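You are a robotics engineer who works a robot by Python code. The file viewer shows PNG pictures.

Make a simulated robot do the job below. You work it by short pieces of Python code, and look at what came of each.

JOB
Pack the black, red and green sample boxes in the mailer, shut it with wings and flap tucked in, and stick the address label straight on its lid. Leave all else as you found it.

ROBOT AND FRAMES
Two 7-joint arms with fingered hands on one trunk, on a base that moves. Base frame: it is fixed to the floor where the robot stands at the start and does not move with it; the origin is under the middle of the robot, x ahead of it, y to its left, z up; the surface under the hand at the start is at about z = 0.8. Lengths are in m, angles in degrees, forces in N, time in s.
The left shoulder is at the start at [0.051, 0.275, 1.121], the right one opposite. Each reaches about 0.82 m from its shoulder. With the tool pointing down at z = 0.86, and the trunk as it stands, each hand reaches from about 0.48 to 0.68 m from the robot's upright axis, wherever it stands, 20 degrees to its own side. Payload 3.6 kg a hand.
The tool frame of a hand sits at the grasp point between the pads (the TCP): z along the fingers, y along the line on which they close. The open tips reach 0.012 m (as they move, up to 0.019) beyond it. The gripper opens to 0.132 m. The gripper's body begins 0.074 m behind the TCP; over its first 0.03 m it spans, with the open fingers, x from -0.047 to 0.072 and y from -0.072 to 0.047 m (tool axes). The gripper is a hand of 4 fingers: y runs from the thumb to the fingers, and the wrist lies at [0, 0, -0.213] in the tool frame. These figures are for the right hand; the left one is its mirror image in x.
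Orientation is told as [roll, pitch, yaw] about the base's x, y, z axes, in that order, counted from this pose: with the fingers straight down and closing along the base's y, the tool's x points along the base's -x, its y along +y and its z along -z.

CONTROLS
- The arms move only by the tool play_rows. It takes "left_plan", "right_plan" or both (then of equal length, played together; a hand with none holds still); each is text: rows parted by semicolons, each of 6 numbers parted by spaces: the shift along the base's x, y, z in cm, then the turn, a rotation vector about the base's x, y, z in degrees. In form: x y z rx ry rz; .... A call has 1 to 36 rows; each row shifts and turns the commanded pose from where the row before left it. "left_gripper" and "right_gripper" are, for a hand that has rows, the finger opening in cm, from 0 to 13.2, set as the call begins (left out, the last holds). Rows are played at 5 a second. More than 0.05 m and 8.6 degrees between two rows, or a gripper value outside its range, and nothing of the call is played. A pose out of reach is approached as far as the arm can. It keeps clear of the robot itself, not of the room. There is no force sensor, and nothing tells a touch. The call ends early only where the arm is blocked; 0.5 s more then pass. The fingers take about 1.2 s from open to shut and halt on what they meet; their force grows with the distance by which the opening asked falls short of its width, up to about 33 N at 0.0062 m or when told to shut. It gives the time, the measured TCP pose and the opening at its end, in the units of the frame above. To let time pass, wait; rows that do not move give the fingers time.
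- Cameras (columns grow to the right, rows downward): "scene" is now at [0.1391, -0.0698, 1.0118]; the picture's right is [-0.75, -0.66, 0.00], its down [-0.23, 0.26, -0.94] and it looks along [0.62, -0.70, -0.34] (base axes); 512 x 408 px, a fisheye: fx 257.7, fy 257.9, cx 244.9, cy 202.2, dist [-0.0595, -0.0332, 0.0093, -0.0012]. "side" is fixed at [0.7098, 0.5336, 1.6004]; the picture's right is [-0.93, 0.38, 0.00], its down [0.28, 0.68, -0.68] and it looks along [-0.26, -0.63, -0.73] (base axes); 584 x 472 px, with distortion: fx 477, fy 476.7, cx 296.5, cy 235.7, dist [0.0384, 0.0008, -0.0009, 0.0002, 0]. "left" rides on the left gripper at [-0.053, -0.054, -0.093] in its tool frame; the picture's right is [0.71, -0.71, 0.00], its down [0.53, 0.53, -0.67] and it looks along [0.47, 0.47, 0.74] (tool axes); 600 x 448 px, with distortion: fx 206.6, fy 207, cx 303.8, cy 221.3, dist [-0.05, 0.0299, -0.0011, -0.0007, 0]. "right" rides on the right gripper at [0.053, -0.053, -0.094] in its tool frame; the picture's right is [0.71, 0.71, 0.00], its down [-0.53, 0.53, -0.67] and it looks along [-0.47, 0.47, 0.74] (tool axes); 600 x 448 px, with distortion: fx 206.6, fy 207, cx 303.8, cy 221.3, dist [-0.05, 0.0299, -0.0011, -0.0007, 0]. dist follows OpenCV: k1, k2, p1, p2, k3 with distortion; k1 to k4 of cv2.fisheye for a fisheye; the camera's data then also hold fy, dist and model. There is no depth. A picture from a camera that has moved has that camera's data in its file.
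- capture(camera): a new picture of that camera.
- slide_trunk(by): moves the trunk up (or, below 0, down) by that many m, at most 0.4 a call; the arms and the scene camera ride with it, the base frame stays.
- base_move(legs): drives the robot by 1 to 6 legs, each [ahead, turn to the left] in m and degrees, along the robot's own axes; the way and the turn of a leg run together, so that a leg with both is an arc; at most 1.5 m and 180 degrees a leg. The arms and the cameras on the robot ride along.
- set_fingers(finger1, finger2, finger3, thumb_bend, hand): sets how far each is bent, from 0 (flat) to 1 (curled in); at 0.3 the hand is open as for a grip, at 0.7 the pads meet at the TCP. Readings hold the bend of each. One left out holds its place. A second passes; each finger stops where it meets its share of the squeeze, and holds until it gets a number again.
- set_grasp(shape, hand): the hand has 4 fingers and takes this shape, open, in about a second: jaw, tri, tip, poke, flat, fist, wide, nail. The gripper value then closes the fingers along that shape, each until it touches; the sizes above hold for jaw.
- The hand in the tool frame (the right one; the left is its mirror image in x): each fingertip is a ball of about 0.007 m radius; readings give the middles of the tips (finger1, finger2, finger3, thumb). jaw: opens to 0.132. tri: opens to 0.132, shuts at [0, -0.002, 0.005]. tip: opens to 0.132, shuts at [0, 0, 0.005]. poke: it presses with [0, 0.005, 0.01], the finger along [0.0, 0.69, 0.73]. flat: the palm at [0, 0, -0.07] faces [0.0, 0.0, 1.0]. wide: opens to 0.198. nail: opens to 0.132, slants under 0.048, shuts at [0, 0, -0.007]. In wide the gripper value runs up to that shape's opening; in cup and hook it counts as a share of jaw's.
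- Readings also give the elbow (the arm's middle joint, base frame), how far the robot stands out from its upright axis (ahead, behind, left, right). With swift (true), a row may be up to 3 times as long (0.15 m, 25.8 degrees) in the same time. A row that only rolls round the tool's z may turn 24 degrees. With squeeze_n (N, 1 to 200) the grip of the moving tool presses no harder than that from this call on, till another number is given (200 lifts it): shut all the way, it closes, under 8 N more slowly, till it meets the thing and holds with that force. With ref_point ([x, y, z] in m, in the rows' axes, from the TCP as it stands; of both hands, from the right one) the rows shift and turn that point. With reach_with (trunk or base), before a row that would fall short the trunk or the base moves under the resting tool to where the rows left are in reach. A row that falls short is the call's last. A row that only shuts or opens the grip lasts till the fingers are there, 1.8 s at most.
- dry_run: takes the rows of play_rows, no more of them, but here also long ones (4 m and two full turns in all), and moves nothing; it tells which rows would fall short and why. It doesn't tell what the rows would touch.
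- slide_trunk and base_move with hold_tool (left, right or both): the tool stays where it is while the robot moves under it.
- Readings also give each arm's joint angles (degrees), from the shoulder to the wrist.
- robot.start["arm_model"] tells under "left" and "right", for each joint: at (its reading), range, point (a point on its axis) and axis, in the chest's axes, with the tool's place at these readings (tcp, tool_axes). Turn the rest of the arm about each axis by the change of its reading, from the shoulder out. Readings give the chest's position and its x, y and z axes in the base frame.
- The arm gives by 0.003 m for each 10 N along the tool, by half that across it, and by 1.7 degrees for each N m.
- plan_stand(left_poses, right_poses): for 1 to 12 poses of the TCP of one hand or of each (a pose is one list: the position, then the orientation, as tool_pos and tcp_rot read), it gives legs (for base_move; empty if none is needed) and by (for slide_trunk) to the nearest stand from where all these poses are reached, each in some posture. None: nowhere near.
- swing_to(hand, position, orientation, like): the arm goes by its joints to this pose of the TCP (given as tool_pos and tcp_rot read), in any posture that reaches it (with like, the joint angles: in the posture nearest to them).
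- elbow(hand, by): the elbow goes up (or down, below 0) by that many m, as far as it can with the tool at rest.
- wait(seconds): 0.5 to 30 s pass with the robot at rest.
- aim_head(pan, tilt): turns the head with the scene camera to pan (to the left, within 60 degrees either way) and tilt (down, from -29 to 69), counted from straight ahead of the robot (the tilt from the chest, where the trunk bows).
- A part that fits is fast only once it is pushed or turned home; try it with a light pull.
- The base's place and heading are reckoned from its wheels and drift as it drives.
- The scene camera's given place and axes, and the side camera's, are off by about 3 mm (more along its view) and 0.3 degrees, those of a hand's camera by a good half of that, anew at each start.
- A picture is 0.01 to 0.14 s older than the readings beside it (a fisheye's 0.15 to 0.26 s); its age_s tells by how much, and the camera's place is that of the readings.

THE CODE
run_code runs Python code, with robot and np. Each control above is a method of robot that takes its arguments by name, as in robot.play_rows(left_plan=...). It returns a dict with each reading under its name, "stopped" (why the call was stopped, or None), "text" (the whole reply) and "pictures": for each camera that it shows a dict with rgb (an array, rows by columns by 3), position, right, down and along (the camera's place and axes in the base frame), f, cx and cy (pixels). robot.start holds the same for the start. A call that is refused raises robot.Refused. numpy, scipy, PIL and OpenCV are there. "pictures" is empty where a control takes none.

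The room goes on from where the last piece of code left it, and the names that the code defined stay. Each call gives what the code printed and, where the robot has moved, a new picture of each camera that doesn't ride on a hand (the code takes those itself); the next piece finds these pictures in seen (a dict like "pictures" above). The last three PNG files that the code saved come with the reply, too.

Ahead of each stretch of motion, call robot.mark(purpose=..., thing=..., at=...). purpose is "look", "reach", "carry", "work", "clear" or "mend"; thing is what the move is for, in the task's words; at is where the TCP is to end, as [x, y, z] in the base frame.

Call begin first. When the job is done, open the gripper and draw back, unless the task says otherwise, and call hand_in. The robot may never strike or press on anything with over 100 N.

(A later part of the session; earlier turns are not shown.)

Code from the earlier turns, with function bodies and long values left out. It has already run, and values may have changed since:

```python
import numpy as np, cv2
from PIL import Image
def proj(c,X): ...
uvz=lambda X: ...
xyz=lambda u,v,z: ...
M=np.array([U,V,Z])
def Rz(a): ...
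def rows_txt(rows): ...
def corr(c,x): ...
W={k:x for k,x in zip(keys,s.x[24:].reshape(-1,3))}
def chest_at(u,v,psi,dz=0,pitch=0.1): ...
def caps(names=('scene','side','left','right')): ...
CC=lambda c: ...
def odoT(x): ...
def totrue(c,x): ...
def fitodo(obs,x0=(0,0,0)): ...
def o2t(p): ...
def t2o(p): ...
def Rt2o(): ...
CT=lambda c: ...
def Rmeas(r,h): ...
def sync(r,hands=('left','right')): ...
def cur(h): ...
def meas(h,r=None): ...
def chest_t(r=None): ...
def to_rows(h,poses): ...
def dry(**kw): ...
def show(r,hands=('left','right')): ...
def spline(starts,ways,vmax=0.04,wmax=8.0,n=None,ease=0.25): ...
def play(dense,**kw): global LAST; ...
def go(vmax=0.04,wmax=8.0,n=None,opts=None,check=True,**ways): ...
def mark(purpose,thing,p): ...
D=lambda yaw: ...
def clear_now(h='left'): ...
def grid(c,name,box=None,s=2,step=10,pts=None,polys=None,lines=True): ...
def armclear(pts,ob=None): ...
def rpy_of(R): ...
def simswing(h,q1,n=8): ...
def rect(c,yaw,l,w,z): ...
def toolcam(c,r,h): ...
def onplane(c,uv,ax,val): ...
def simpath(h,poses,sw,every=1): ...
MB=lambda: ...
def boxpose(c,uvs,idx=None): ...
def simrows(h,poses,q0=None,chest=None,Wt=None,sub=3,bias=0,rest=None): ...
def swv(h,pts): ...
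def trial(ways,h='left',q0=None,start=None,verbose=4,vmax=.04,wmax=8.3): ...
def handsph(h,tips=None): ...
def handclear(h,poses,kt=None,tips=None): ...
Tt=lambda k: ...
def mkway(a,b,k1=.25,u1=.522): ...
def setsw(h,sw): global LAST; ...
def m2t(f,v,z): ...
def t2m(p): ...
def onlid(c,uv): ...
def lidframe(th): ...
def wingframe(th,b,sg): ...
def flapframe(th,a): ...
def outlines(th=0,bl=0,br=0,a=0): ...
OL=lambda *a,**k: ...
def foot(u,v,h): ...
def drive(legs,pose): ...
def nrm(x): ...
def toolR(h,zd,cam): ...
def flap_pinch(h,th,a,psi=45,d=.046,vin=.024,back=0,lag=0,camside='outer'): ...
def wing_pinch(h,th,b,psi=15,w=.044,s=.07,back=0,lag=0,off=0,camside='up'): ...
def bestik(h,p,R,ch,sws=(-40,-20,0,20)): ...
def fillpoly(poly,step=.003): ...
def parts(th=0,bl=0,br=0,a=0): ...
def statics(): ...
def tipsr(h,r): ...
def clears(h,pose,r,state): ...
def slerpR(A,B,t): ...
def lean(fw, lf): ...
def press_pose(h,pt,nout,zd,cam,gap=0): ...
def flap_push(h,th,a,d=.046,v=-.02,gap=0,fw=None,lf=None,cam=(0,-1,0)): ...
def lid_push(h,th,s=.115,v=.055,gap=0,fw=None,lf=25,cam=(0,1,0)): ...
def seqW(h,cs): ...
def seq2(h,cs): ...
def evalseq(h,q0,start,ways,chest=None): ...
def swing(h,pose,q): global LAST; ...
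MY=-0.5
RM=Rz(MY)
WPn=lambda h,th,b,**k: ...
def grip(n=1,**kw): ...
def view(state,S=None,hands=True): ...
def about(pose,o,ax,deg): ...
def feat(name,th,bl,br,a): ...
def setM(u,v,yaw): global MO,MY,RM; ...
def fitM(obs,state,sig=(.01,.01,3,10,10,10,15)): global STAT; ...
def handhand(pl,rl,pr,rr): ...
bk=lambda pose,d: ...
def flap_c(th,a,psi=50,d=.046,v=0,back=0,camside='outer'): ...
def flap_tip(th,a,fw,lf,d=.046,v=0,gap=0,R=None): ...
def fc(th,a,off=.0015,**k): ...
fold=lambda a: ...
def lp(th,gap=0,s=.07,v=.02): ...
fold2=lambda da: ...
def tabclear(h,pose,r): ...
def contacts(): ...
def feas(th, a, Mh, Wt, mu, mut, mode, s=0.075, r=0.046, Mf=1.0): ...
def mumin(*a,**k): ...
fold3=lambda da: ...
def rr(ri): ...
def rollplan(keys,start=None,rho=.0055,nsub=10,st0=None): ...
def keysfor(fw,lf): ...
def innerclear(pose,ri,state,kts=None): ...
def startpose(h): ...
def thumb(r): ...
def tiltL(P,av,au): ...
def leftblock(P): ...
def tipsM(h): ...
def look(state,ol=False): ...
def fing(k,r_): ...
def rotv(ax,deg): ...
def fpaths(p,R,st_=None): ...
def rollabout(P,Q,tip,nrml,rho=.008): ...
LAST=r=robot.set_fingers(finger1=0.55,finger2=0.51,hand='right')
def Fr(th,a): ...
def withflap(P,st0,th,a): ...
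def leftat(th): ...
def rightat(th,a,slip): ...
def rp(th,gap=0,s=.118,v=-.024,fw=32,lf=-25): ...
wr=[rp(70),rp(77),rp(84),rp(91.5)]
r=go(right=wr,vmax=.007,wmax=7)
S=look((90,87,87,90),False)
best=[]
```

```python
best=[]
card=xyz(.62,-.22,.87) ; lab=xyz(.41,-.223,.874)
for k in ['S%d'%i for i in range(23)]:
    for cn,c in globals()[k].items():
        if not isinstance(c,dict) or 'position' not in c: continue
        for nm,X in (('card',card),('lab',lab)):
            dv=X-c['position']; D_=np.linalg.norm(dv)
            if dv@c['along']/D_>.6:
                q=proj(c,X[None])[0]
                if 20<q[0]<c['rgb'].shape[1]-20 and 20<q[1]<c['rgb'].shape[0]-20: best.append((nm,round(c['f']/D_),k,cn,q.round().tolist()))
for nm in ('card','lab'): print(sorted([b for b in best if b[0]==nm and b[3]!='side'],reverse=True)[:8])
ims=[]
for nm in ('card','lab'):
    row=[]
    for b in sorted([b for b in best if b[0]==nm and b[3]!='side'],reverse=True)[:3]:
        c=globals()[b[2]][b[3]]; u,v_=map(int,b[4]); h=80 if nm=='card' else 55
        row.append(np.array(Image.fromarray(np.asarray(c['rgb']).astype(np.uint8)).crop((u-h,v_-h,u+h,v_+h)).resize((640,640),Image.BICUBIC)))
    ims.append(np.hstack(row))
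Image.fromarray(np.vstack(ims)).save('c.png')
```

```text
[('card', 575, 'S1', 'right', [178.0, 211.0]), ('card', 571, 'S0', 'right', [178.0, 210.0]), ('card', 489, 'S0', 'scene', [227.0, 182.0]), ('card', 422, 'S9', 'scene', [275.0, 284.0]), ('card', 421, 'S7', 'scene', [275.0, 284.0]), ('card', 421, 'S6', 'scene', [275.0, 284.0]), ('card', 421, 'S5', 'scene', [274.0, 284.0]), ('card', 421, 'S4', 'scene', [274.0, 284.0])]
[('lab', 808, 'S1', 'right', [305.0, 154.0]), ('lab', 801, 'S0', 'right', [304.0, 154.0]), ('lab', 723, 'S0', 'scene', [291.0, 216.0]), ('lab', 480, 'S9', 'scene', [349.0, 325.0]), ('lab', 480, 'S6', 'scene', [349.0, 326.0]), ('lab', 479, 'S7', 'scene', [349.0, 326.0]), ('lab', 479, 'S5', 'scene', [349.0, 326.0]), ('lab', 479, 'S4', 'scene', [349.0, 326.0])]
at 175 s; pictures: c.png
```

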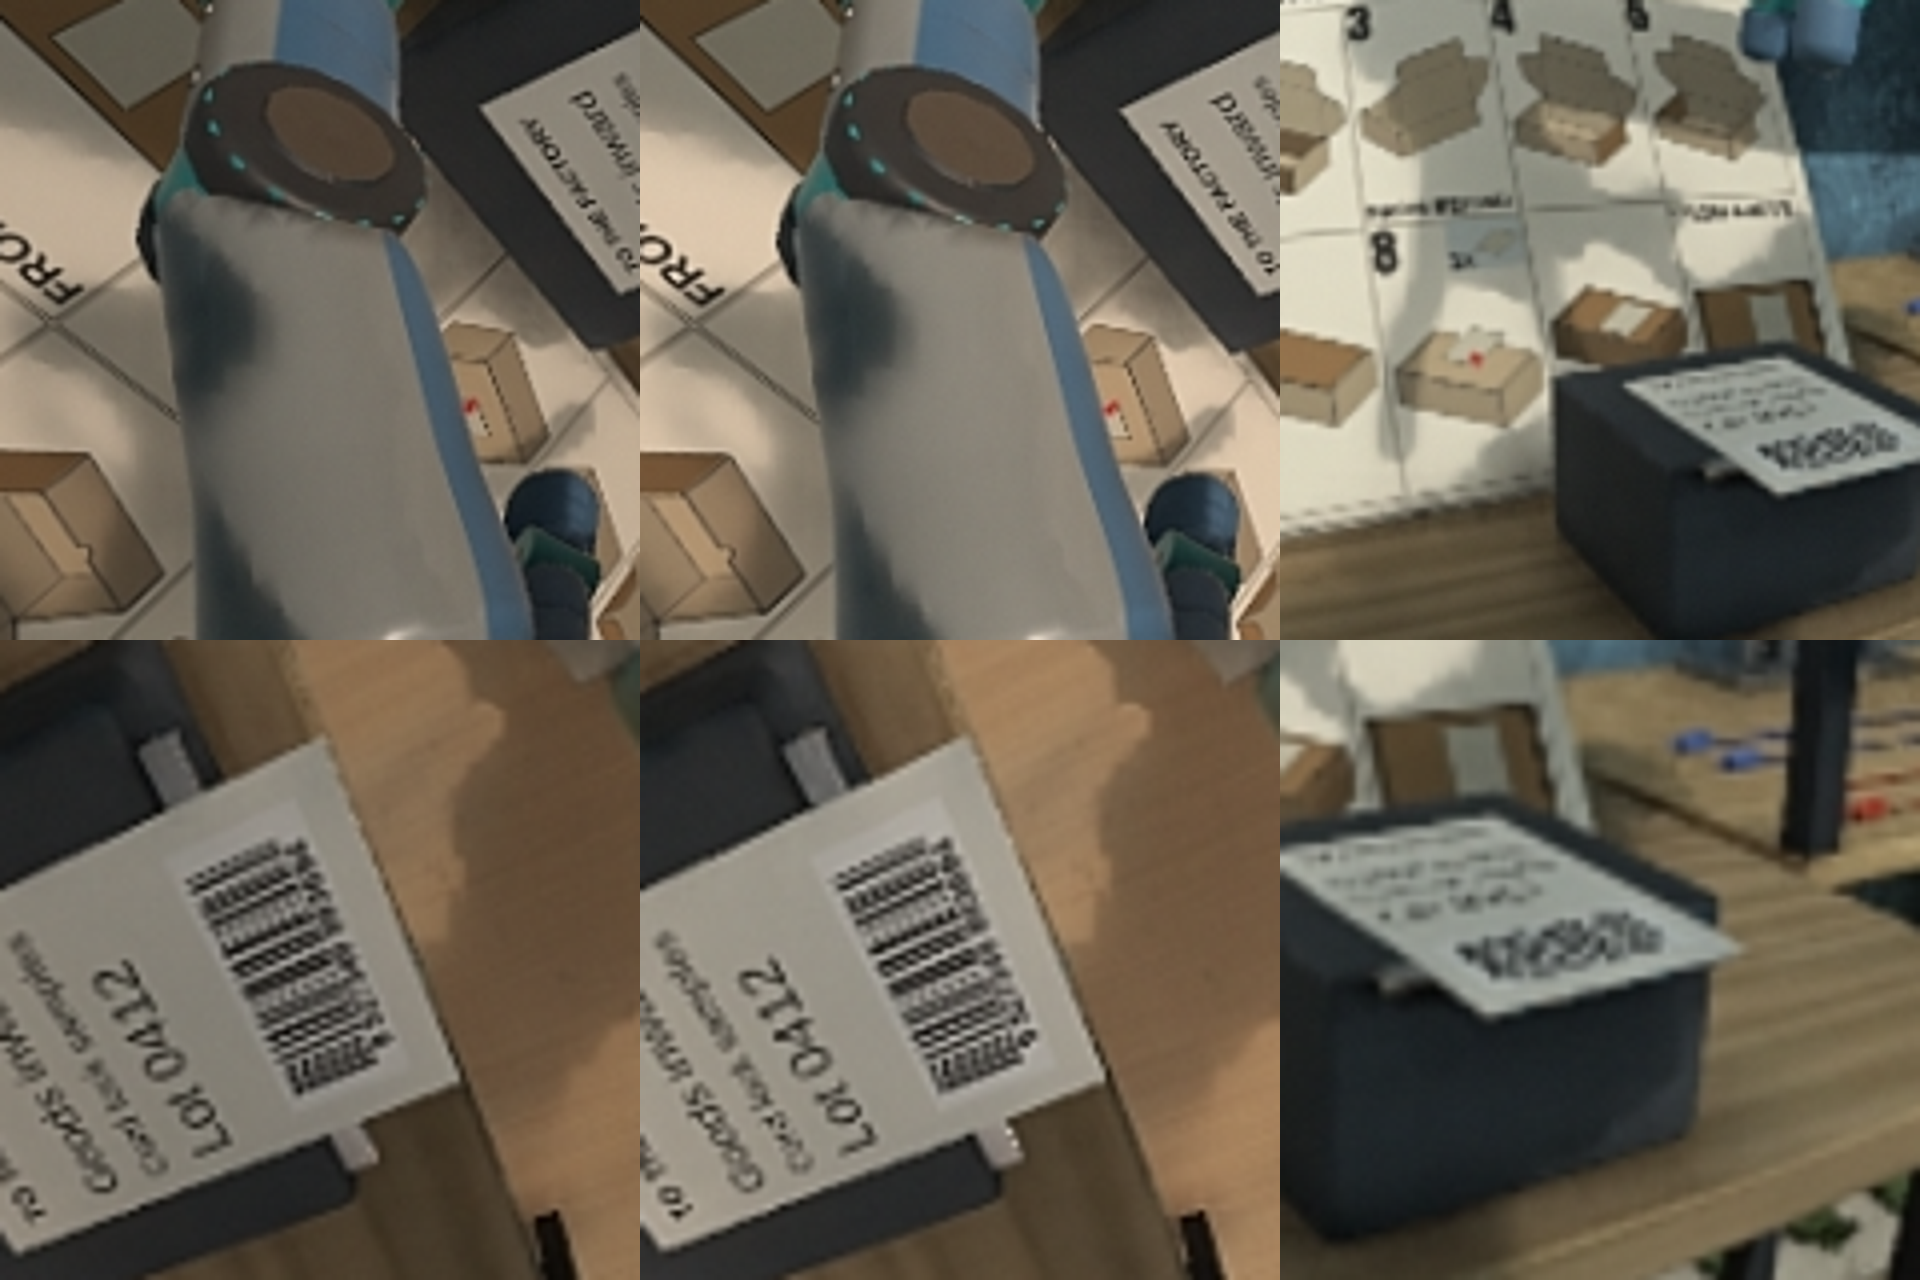

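```python
def labR(pitch,yaw=0,cam=(0,-1,0)):
    zd=Rz(yaw)@np.array([np.cos(np.radians(pitch)),0,-np.sin(np.radians(pitch))]); return toolR('right',zd,Rz(yaw)@np.array(cam,float))
LE=np.array([.392,-.223,.8742]); LY=-0.6
PR=cur('right')
for cam in ((0,-1,0),(0,0,1)):
    Rg=labR(0,LY,cam); pre=(LE+[-.04,0,0],Rg)
    wr=[(PR[0]+[-.003,0,.025],PR[1]),(np.array([.44,.16,.96]),slerpR(PR[1],Rg,.35)),(np.array([.355,-.06,.925]),slerpR(PR[1],Rg,.8)),(LE+[-.05,.015,.004],Rg),pre]
    q,_=trial(wr,h='right',verbose=3)
    Rq=labR(28,MY,cam)
    w2=[(LE+[.006,0,0],Rg),(LE+[.015,0,.05],labR(20,LY,cam)),(np.array([.41,-.1,.99]),labR(20,2,cam)),(m2t(.135,-.1,.10),Rq),(m2t(.12,0,.06),Rq),(m2t(.118,0,.02),Rq)]
    trial(w2,h='right',q0=q,start=pre,verbose=4)
```

```text
rows 17 min clear 0.266 at 0, max err 0.000, joint margin 18 end [-17.  23.  18.  55. -23.  58. -94.] -29
    [0.511 0.288 0.904] [ 20.  18. -50.  96.  21. -57. -95.] -55 c0.266
    [0.47  0.222 0.953] [  7.  28. -48. 118.   4. -58. -90.] -56 c0.328
    [0.415 0.107 0.957] [-17.  40. -37. 126. -16. -34. -84.] -44 c0.380
    [ 0.369 -0.002  0.938] [-37.  29. -13. 114. -33.   2. -79.] -27 c0.411
    [ 0.348 -0.114  0.91 ] [-34.  19.   8.  91. -29.  33. -87.] -25 c0.415
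    [ 0.345 -0.215  0.876] [-19.  22.  18.  58. -23.  57. -94.] -28 c0.406
rows 22 min clear 0.339 at 15, max err 0.000, joint margin 19 end [  3.   0. -52.  86. -51. -47. -70.] -87
    [ 0.364 -0.223  0.874] [-16.  23.  17.  54. -23.  57. -94.] -31 c0.387
    [ 0.407 -0.222  0.929] [-26.  43.   1.  89. -29.  15. -67.] -12 c0.376
    [ 0.412 -0.082  0.99 ] [-31.  47. -11. 119. -30. -13. -66.] -12 c0.403
    [0.459 0.063 0.987] [-14.  38. -34. 125. -27. -40. -78.] -44 c0.362
    [0.503 0.208 0.979] [  0.  17. -47. 114. -31. -55. -86.] -73 c0.344
    [0.509 0.312 0.91 ] [  3.   0. -52.  88. -50. -48. -72.] -87 c0.357
rows 19 min clear 0.266 at 0, max err 0.000, joint margin 15 end [  -2.   55.  -70.   56. -107.  -75.  -42.] 59
    [0.511 0.288 0.903] [ 20.  18. -50.  96.  21. -57. -95.] -55 c0.266
    [0.483 0.249 0.947] [ 18.  24. -55. 114.   6. -70. -95.] -52 c0.325
    [0.437 0.153 0.96 ] [  10.   40.  -60.  128.  -14.  -71. -100.] -42 c0.370
    [0.391 0.057 0.949] [ -1.  55. -64. 127. -43. -62. -96.] -19 c0.403
    [ 0.357 -0.049  0.927] [ -9.  64. -65. 111. -78. -59. -77.] 38 c0.418
    [ 0.344 -0.157  0.895] [ -7.  63. -67.  83. -99. -68. -56.] 58 c0.414
    [ 0.352 -0.223  0.874] [  -2.   55.  -70.   56. -107.  -75.  -42.] 59 c0.399
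rows 22 min clear 0.339 at 15, max err 0.000, joint margin 17 end [  25.   11.  -78.   86.  -37.  -67. -136.] -48
    [ 0.364 -0.223  0.874] [  -0.   55.  -69.   55. -107.  -74.  -42.] 57 c0.387
    [ 0.407 -0.222  0.929] [  1.  78. -66.  90. -90. -44. -58.] 50 c0.376
    [ 0.412 -0.082  0.99 ] [  1.  80. -64. 121. -63. -48. -97.] 37 c0.403
    [0.459 0.063 0.987] [  14.   59.  -69.  126.  -39.  -59. -130.] -7 c0.362
    [0.503 0.208 0.979] [  25.   32.  -73.  115.  -28.  -72. -144.] -37 c0.344
    [0.509 0.312 0.91 ] [  26.   12.  -78.   89.  -36.  -68. -138.] -49 c0.350
at 175 s; pictures: none, as the robot has not moved
```

```python
Rg=labR(0,LY); pre=(LE+[-.035,0,0],Rg)
wr=[(PR[0]+[-.003,0,.025],PR[1]),(np.array([.45,.16,.965]),slerpR(PR[1],Rg,.25)),(np.array([.365,-.06,.935]),slerpR(PR[1],Rg,.68)),(LE+[-.047,.018,.006],slerpR(PR[1],Rg,.97)),pre]
PLf=cur('left'); RLw=toolR('left',lean(-4,14),RM[:,1])
wl=[(PLf[0]+RM[:,0]*.006+[0,0,.012],PLf[1]),(m2t(.04,.05,.065),slerpR(PLf[1],RLw,.45)),(m2t(.035,.10,.085),RLw)]
dr=spline({'right':PR},{'right':wr},.038,7)['right']; dl=spline({'left':PLf},{'left':wl},.02,5)['left']
print(len(dr),len(dl)); trial(wl,h='left',verbose=0); trial(wr,h='right',verbose=0)
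dl=dl+[dl[-1]]*(len(dr)-len(dl))
print([clears('left',x,np.array([.008,.009,.008,.07]),(90,87,87,88))['lid'] for x in dl[:8]])
t=dry(left=dl,right=dr); print(t)
if 'every row' in t:
    mark('reach','address label',pre[0])
    r=play({'left':dl,'right':dr},right_gripper=3.4); show(r)
    S=look((90,87,87,90),False)
    grid(CT(S['right']),'c.png',None,2,step=20,lines=False,polys=[np.array([W[k] for k in('L_backleft','L_backright','L_frontright','L_frontleft','L_backleft')])])
```

```text
18 8
rows 6 min clear 0.391 at 1, max err 0.000, joint margin 50 end [ 62.  36. -77.  82.  82. -63. -68.] -2
rows 17 min clear 0.266 at 0, max err 0.000, joint margin 17 end [-18.  27.  10.  54. -13.  56. -98.] -21
[0, 7, 16, 26, 37, 50, 64, 69]
every row is in reach
t 179.1 stopped None base [0.2102, 0.2754, -25.1] chest [0.2103, 0.275, 1.3515]
left uvz [0.5816 0.4194 0.9629] err [-1.1 -0.1 -0.6] z-axis [-0.05 -0.25 -0.97] y-axis [-0.62 -0.75  0.22] gap 0.0526 bend [0.69, 0.68, 0.69, 0.37] 
   q [61.9, 36.4, -76.4, 82.1, 81.9, -63.4, -68.2] elbow [0.4452 0.7069 1.2558]
right uvz [ 0.3572 -0.2224  0.8757] err [0.2 0.6 1.5] z-axis [ 1.   -0.01  0.  ] y-axis [ 0.01  0.71 -0.71] gap 0.033 bend [0.6, 0.6, 0.6, 0.6] 
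   q [-17.9, 26.3, 10.6, 55.4, -13.8, 55.7, -97.6] elbow [ 0.0064 -0.0713  1.0827]
at 179 s; pictures: scene, side, b.png, a.png, c.png
```

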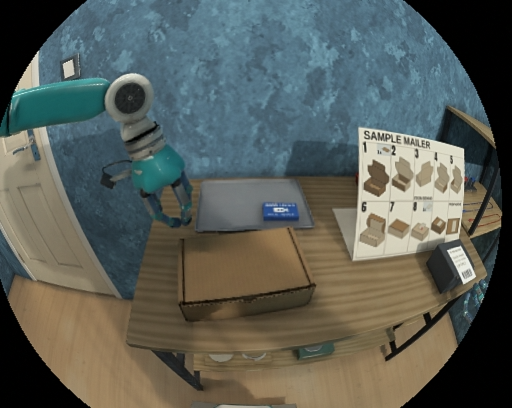

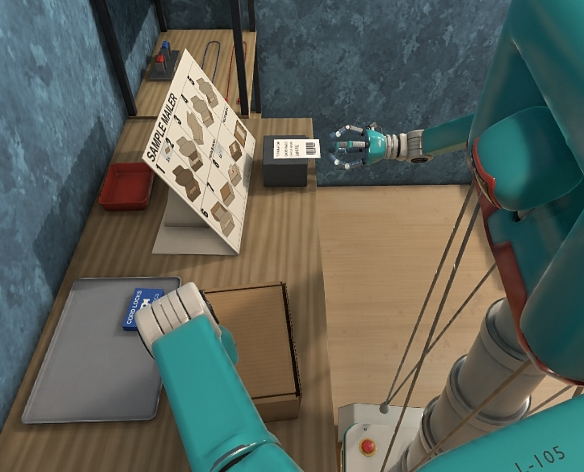

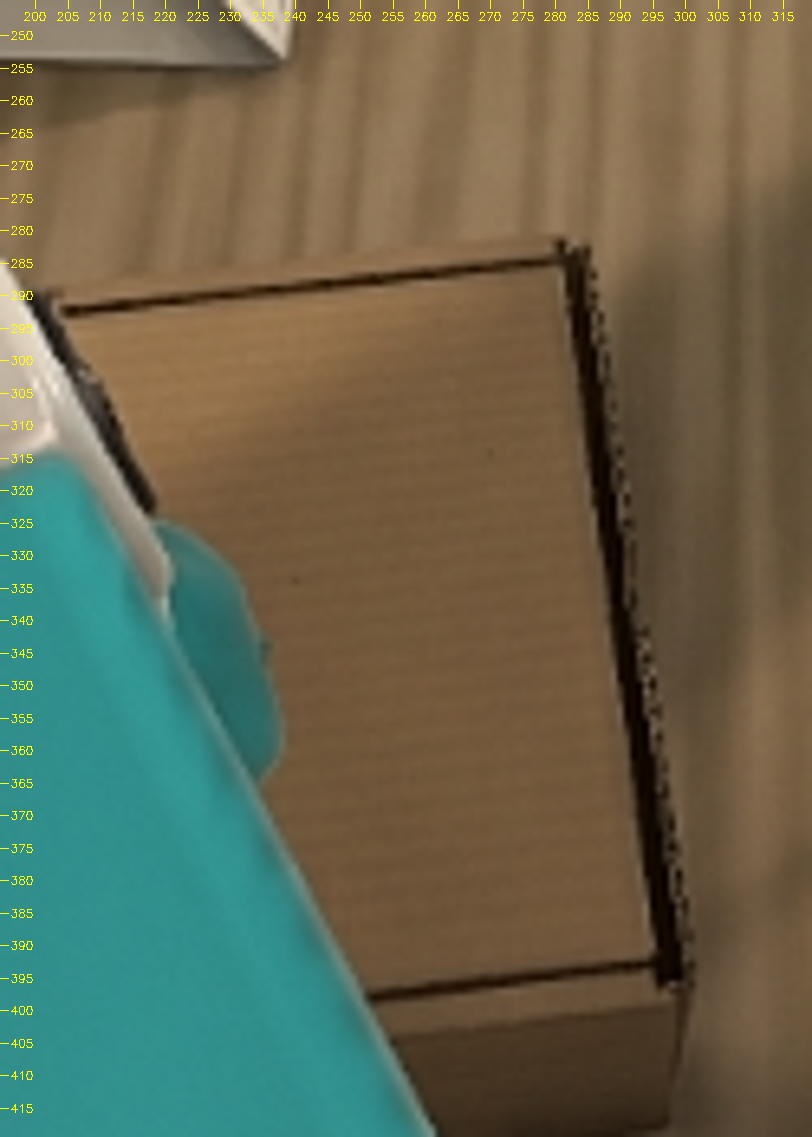

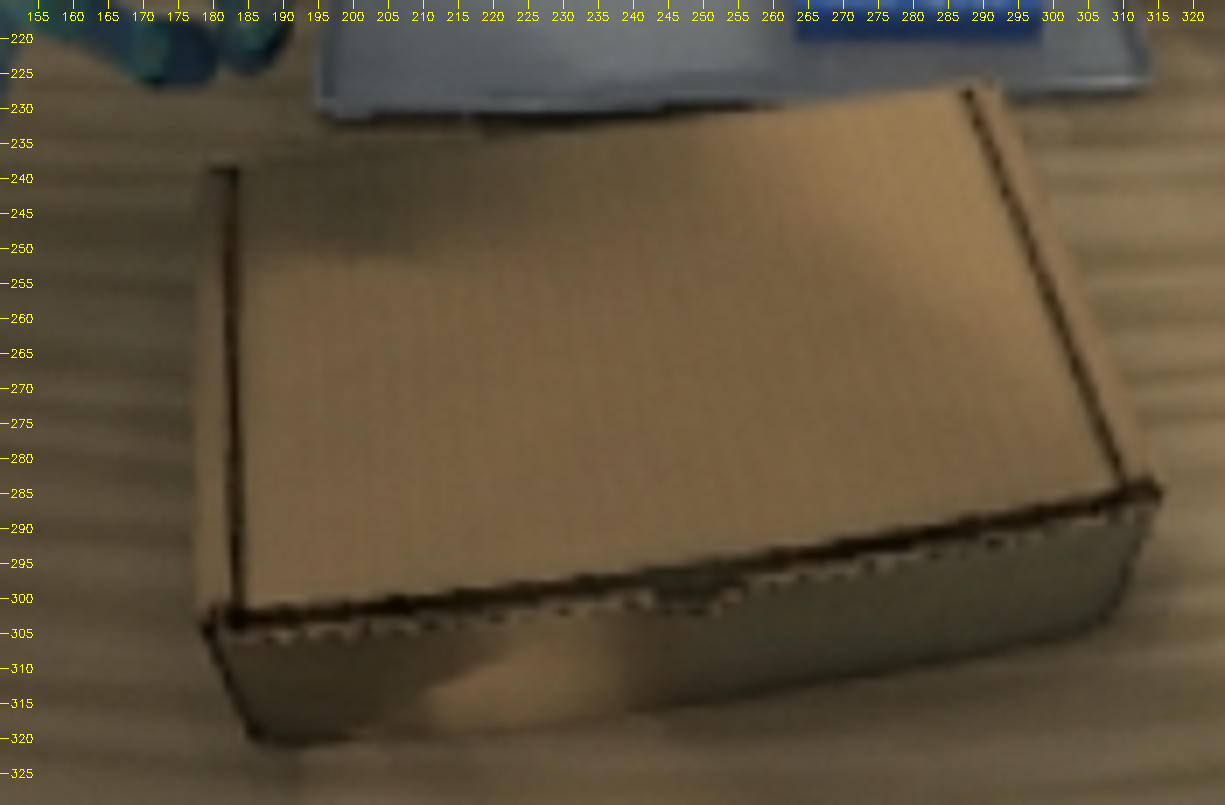

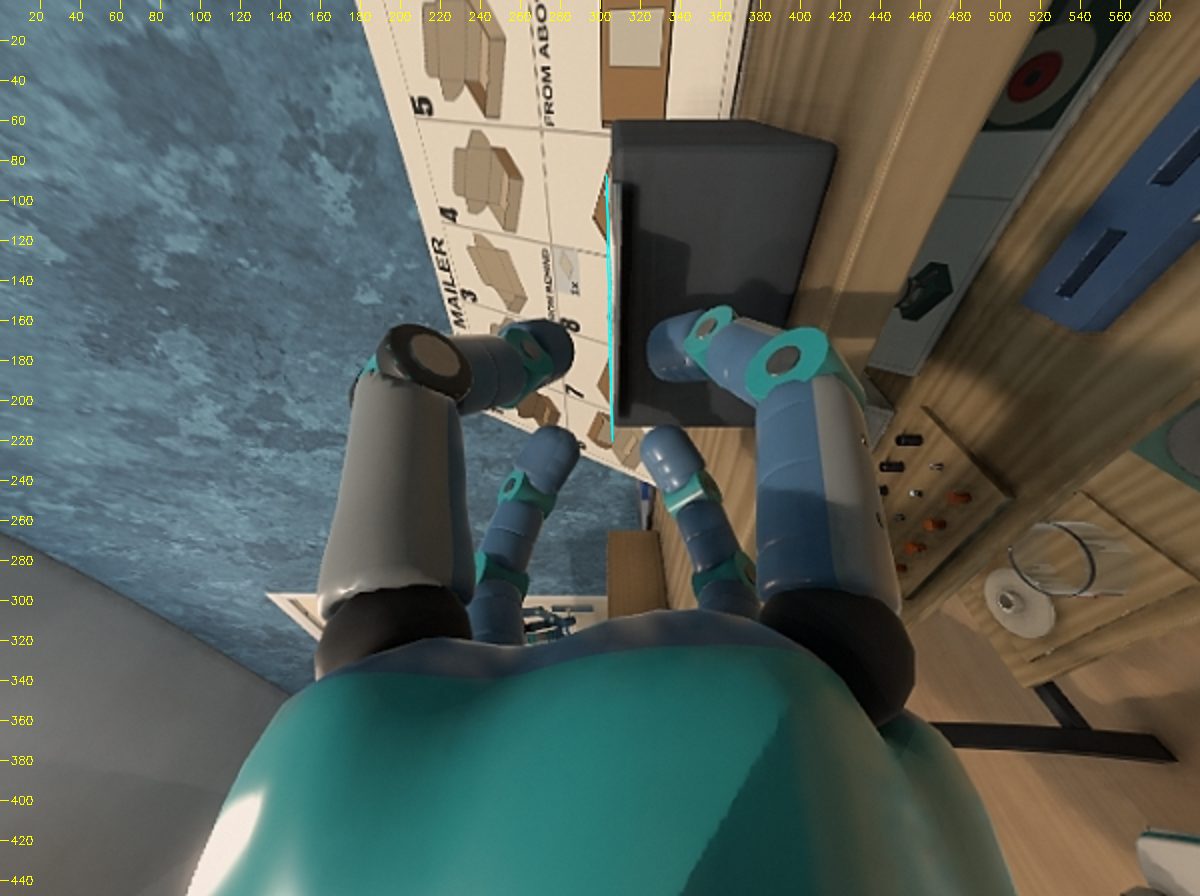

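```python
Lc=np.array([W[k] for k in('L_backleft','L_backright','L_frontright','L_frontleft','L_backleft')])
p,R=meas('right'); T=np.array(LAST['right_fingertips'])@R.T+p; print(T)
grid(CT(S['right']),'c.png',(270,50,350,235),7,step=5,lines=False,pts=Lc[:4])
grid(CT(S['side']),'b.png',(255,110,385,200),9,step=5,lines=False,pts=np.vstack([Lc[:4],T@M]))
print(proj(CT(S['right']),Lc[:4]).round(1),proj(CT(S['right']),np.array([W['D_BL'],W['D_FL']])).round(1))
```

```text
[[ 0.362  -0.2389  0.859 ]
 [ 0.3635 -0.2052  0.8583]
 [ 0.3627 -0.206   0.8926]
 [ 0.362  -0.2401  0.8926]]
[[303.8 158.8]
 [302.8  87. ]
 [304.2 122.7]
 [305.8 220.4]] [[305.1 164. ]
 [305.5 213.7]]
at 179 s; pictures: c.png, b.png
```

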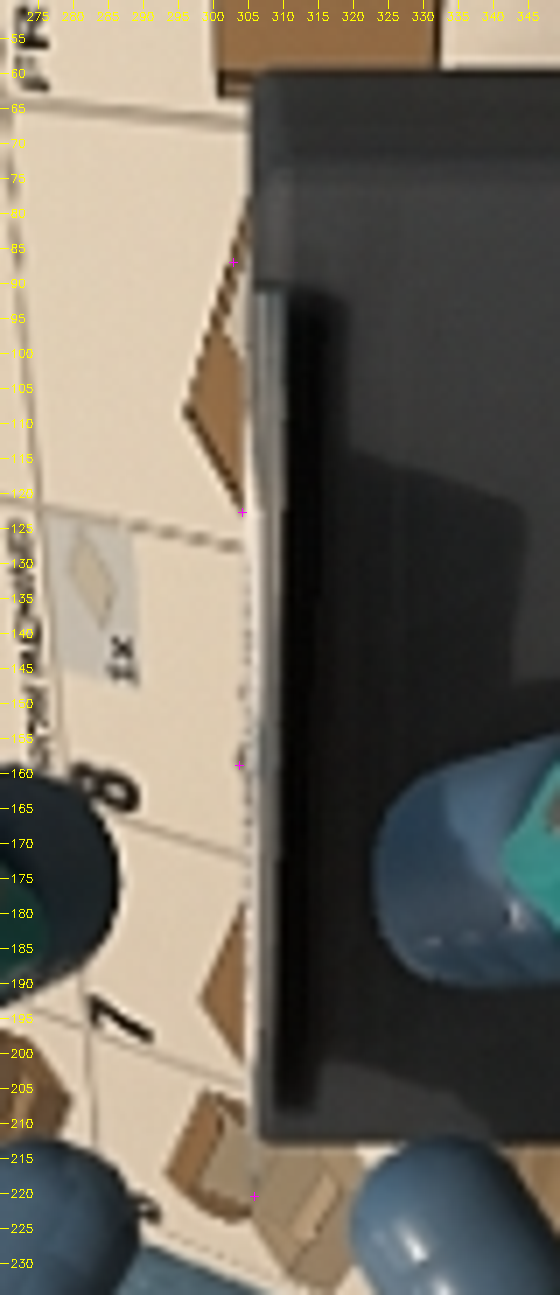

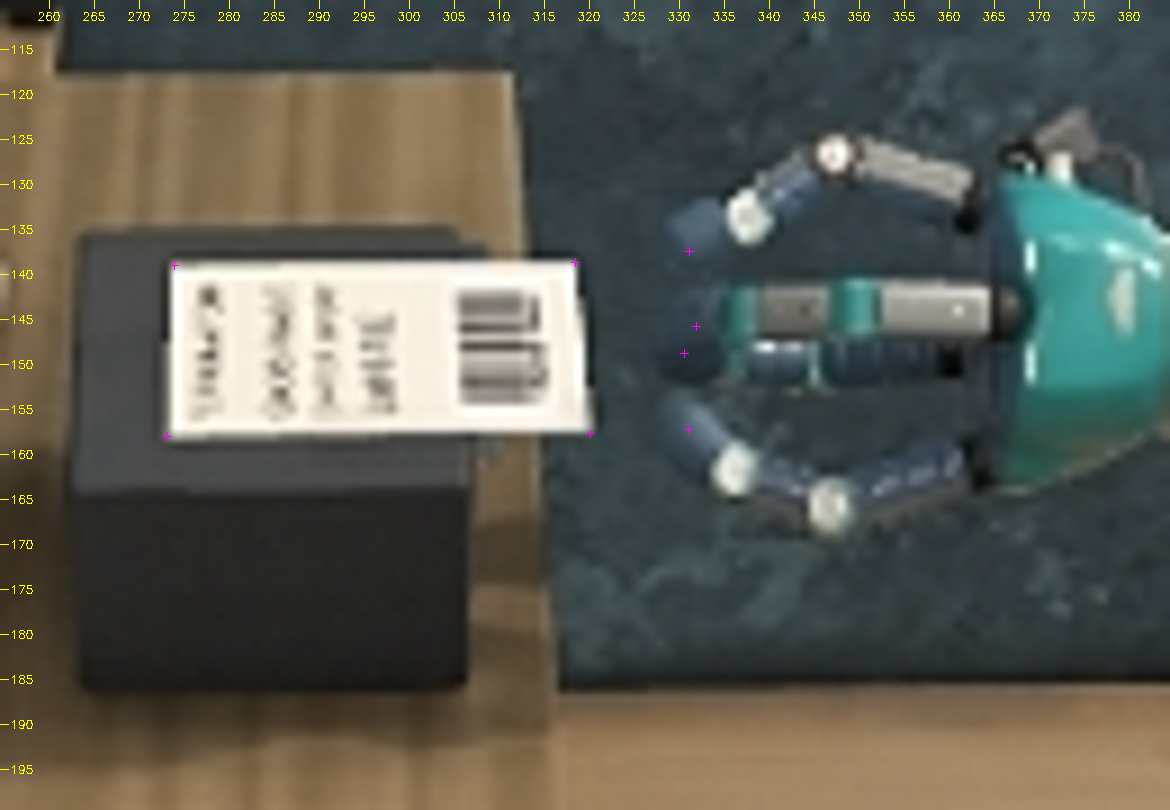

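```python
G=(np.array([.3962,-.2222,.8745]),Rg)
mark('reach','address label',G[0])
r=go(right=[G],vmax=.012); show(r,['right'])
c=robot.capture(camera='right')['pictures']['right']; c['name']='right'
grid(CT(c),'a.png',(240,90,370,280),5,step=10,lines=False,pts=Lc[:4])
r=grip(right_gripper=0,squeeze_n=12); show(r,['right']); print(np.array(r['right_fingertips']))
S=caps()
grid(CT(S['right']),'c.png',(240,90,370,280),5,step=10,lines=False,pts=Lc[:4])
grid(CT(S['side']),'b.png',(255,110,385,200),9,step=5,lines=False,pts=Lc[:4])
```

```text
t 180.4 stopped None base [0.2103, 0.2754, -25.1] chest [0.2104, 0.275, 1.3515]
right uvz [ 0.3949 -0.2219  0.8753] err [-1.3  0.3  0.8] z-axis [ 1.   -0.01 -0.  ] y-axis [ 0.01  0.71 -0.71] gap 0.033 bend [0.6, 0.6, 0.6, 0.6] 
   q [-13.0, 26.2, 9.7, 53.0, -14.6, 53.2, -97.5] elbow [ 0.0358 -0.0758  1.0793]
t 182.1 stopped None base [0.2103, 0.2754, -25.1] chest [0.2105, 0.275, 1.3515]
right uvz [ 0.3949 -0.2218  0.8756] err [-1.3  0.4  1.1] z-axis [ 1.   -0.01 -0.  ] y-axis [ 0.01  0.71 -0.71] gap 0.0002 bend [0.7, 0.69, 0.69, 0.7] 
   q [-13.1, 26.2, 9.7, 53.1, -14.6, 53.2, -97.5] elbow [ 0.0358 -0.0758  1.0793]
[[ 0.0075  0.0001  0.0054]
 [-0.0006  0.0068  0.0066]
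 [-0.0069  0.      0.0067]
 [-0.0005 -0.0071  0.0052]]
at 182 s; pictures: scene, side, a.png, c.png, b.png
```

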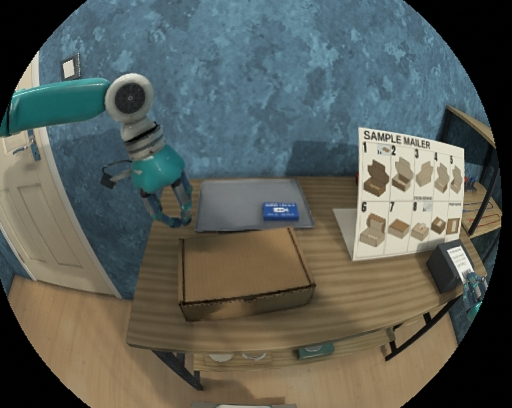

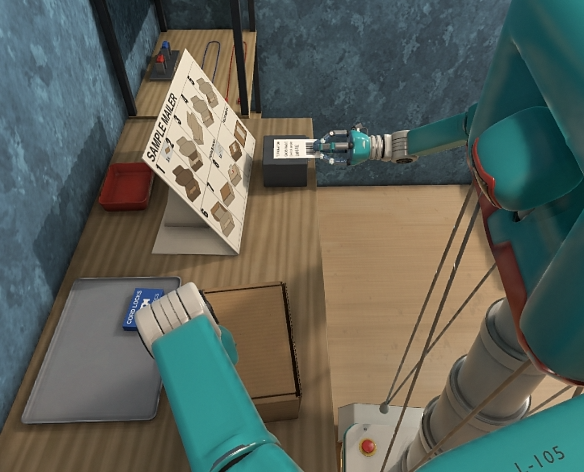

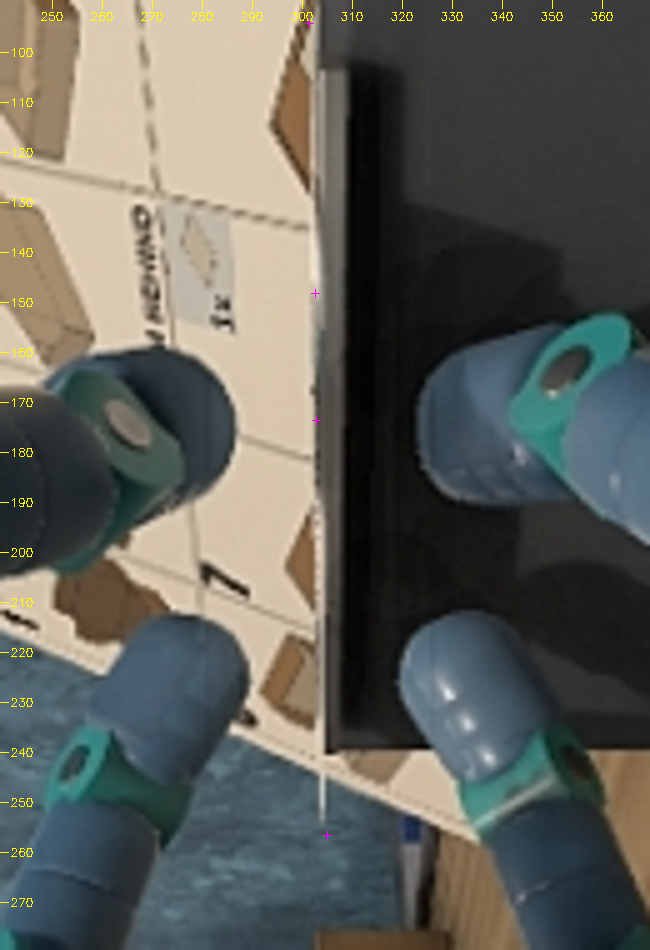

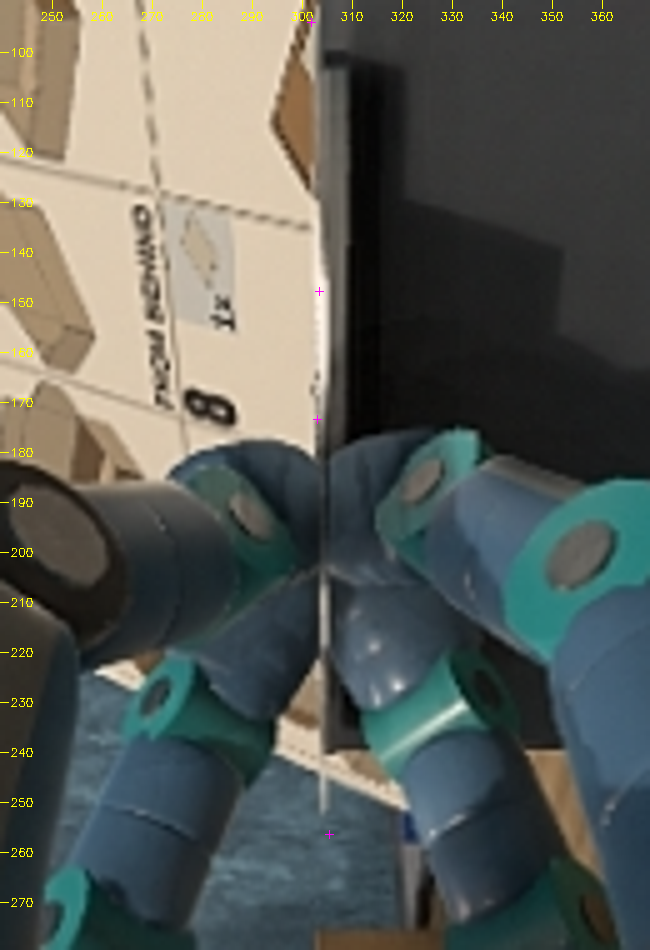

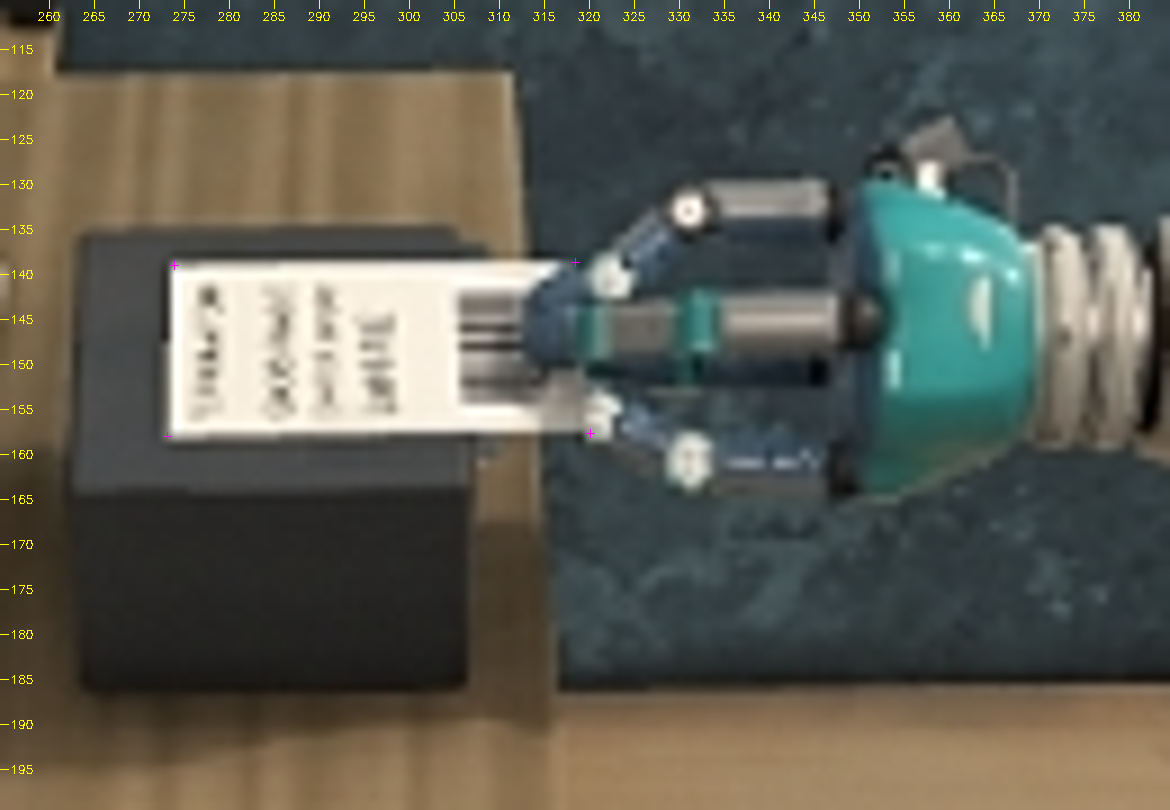

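```python
def tippose(tip,pitch,yaw): R=labR(pitch,yaw); return np.array(tip)-.006*R[:,2],R
T0=G[0]+.006*Rg[:,2]
w=[tippose(T0+[.0012,0,.010],6,LY),tippose(T0+[.0045,0,.025],14,LY)]
mark('work','address label',w[-1][0])
r=go(right=w,vmax=.005,wmax=3); show(r,['right'])
S=caps()
grid(CT(S['right']),'c.png',(220,30,400,280),4.5,step=10,lines=False,pts=Lc[:4])
grid(CT(S['side']),'b.png',(255,105,385,200),9,step=5,lines=False,pts=Lc[:4])
```

```text
t 184.2 stopped None base [0.2103, 0.2754, -25.1] chest [0.2102, 0.275, 1.3515]
right uvz [ 0.401  -0.2223  0.9014] err [ 0.1 -0.1  0.4] z-axis [ 0.97 -0.01 -0.25] y-axis [-0.17  0.71 -0.69] gap 0.0002 bend [0.7, 0.7, 0.7, 0.7] 
   q [-23.0, 35.9, 2.8, 78.4, -17.7, 25.7, -84.3] elbow [-0.0192 -0.1034  1.1141]
at 184 s; pictures: scene, side, c.png, b.png
```

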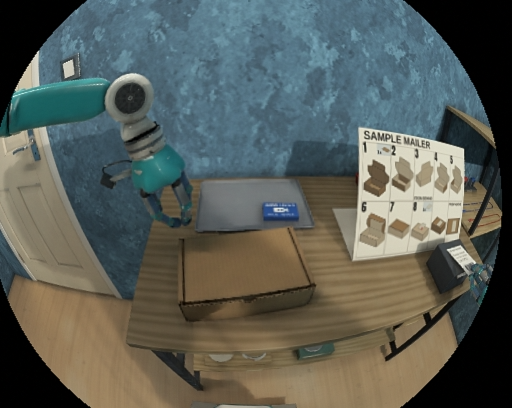

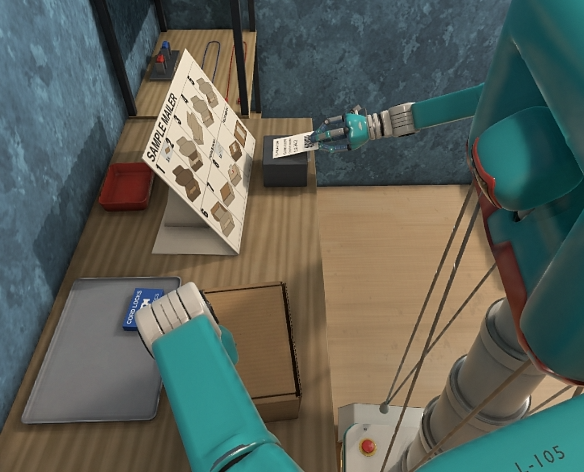

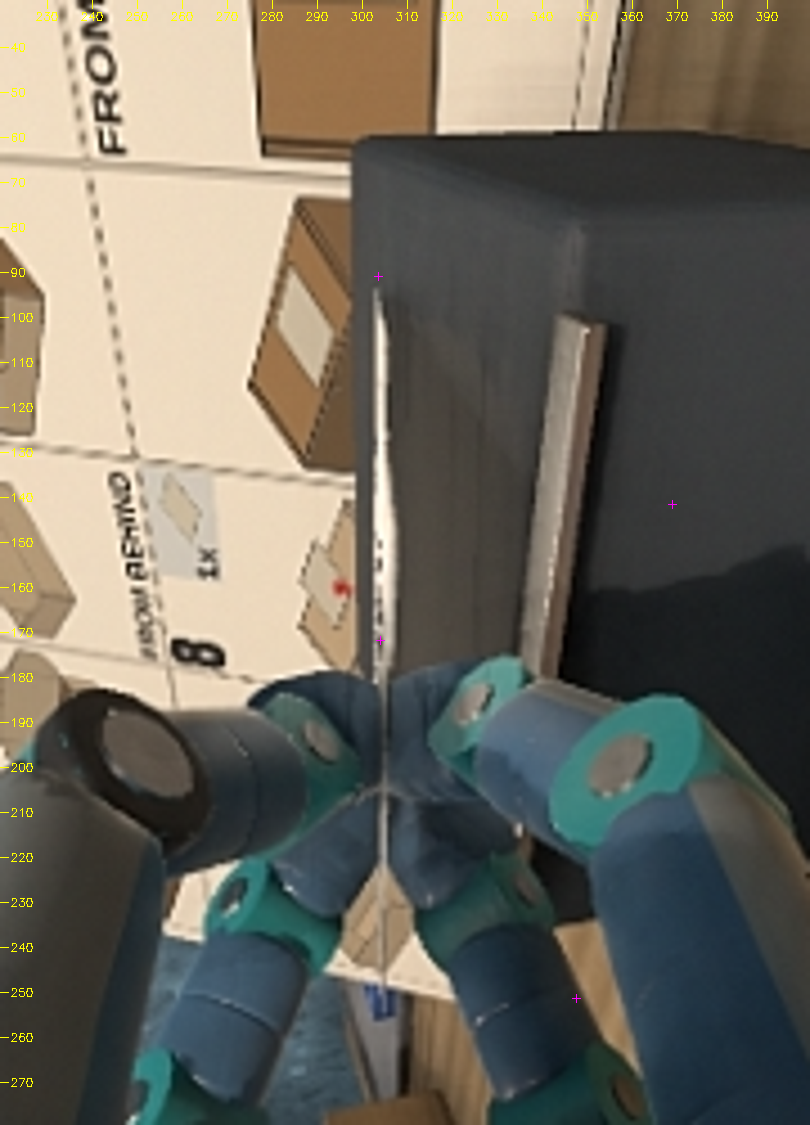

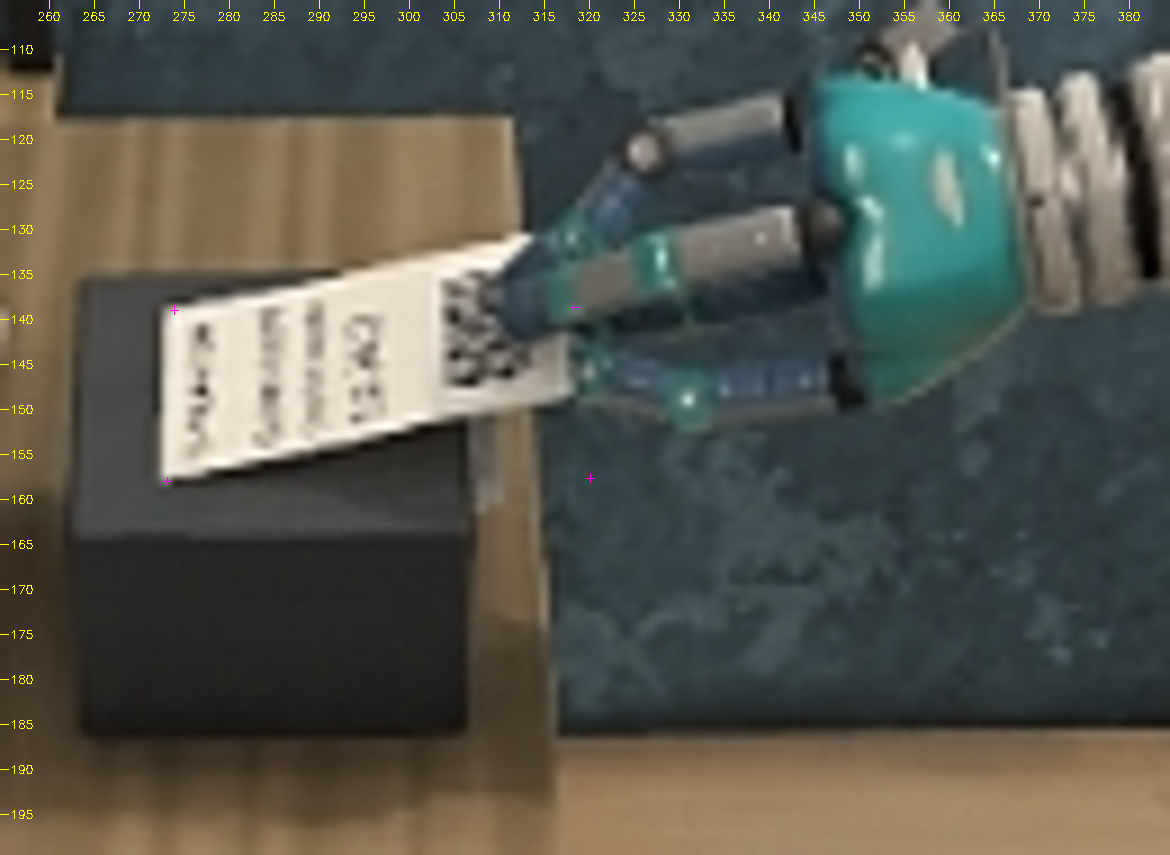

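```python
grid(CT(S['scene']),'a.png',(165,215,325,330),8,step=5,lines=False)
grid(CT(S['side']),'b.png',(195,270,315,425),7.5,step=5,lines=False)
grid(CT(S['left']),'c.png',None,2,step=20,lines=False,polys=OL(90,87,87,88))
```

```text
at 184 s; pictures: a.png, b.png, c.png
```

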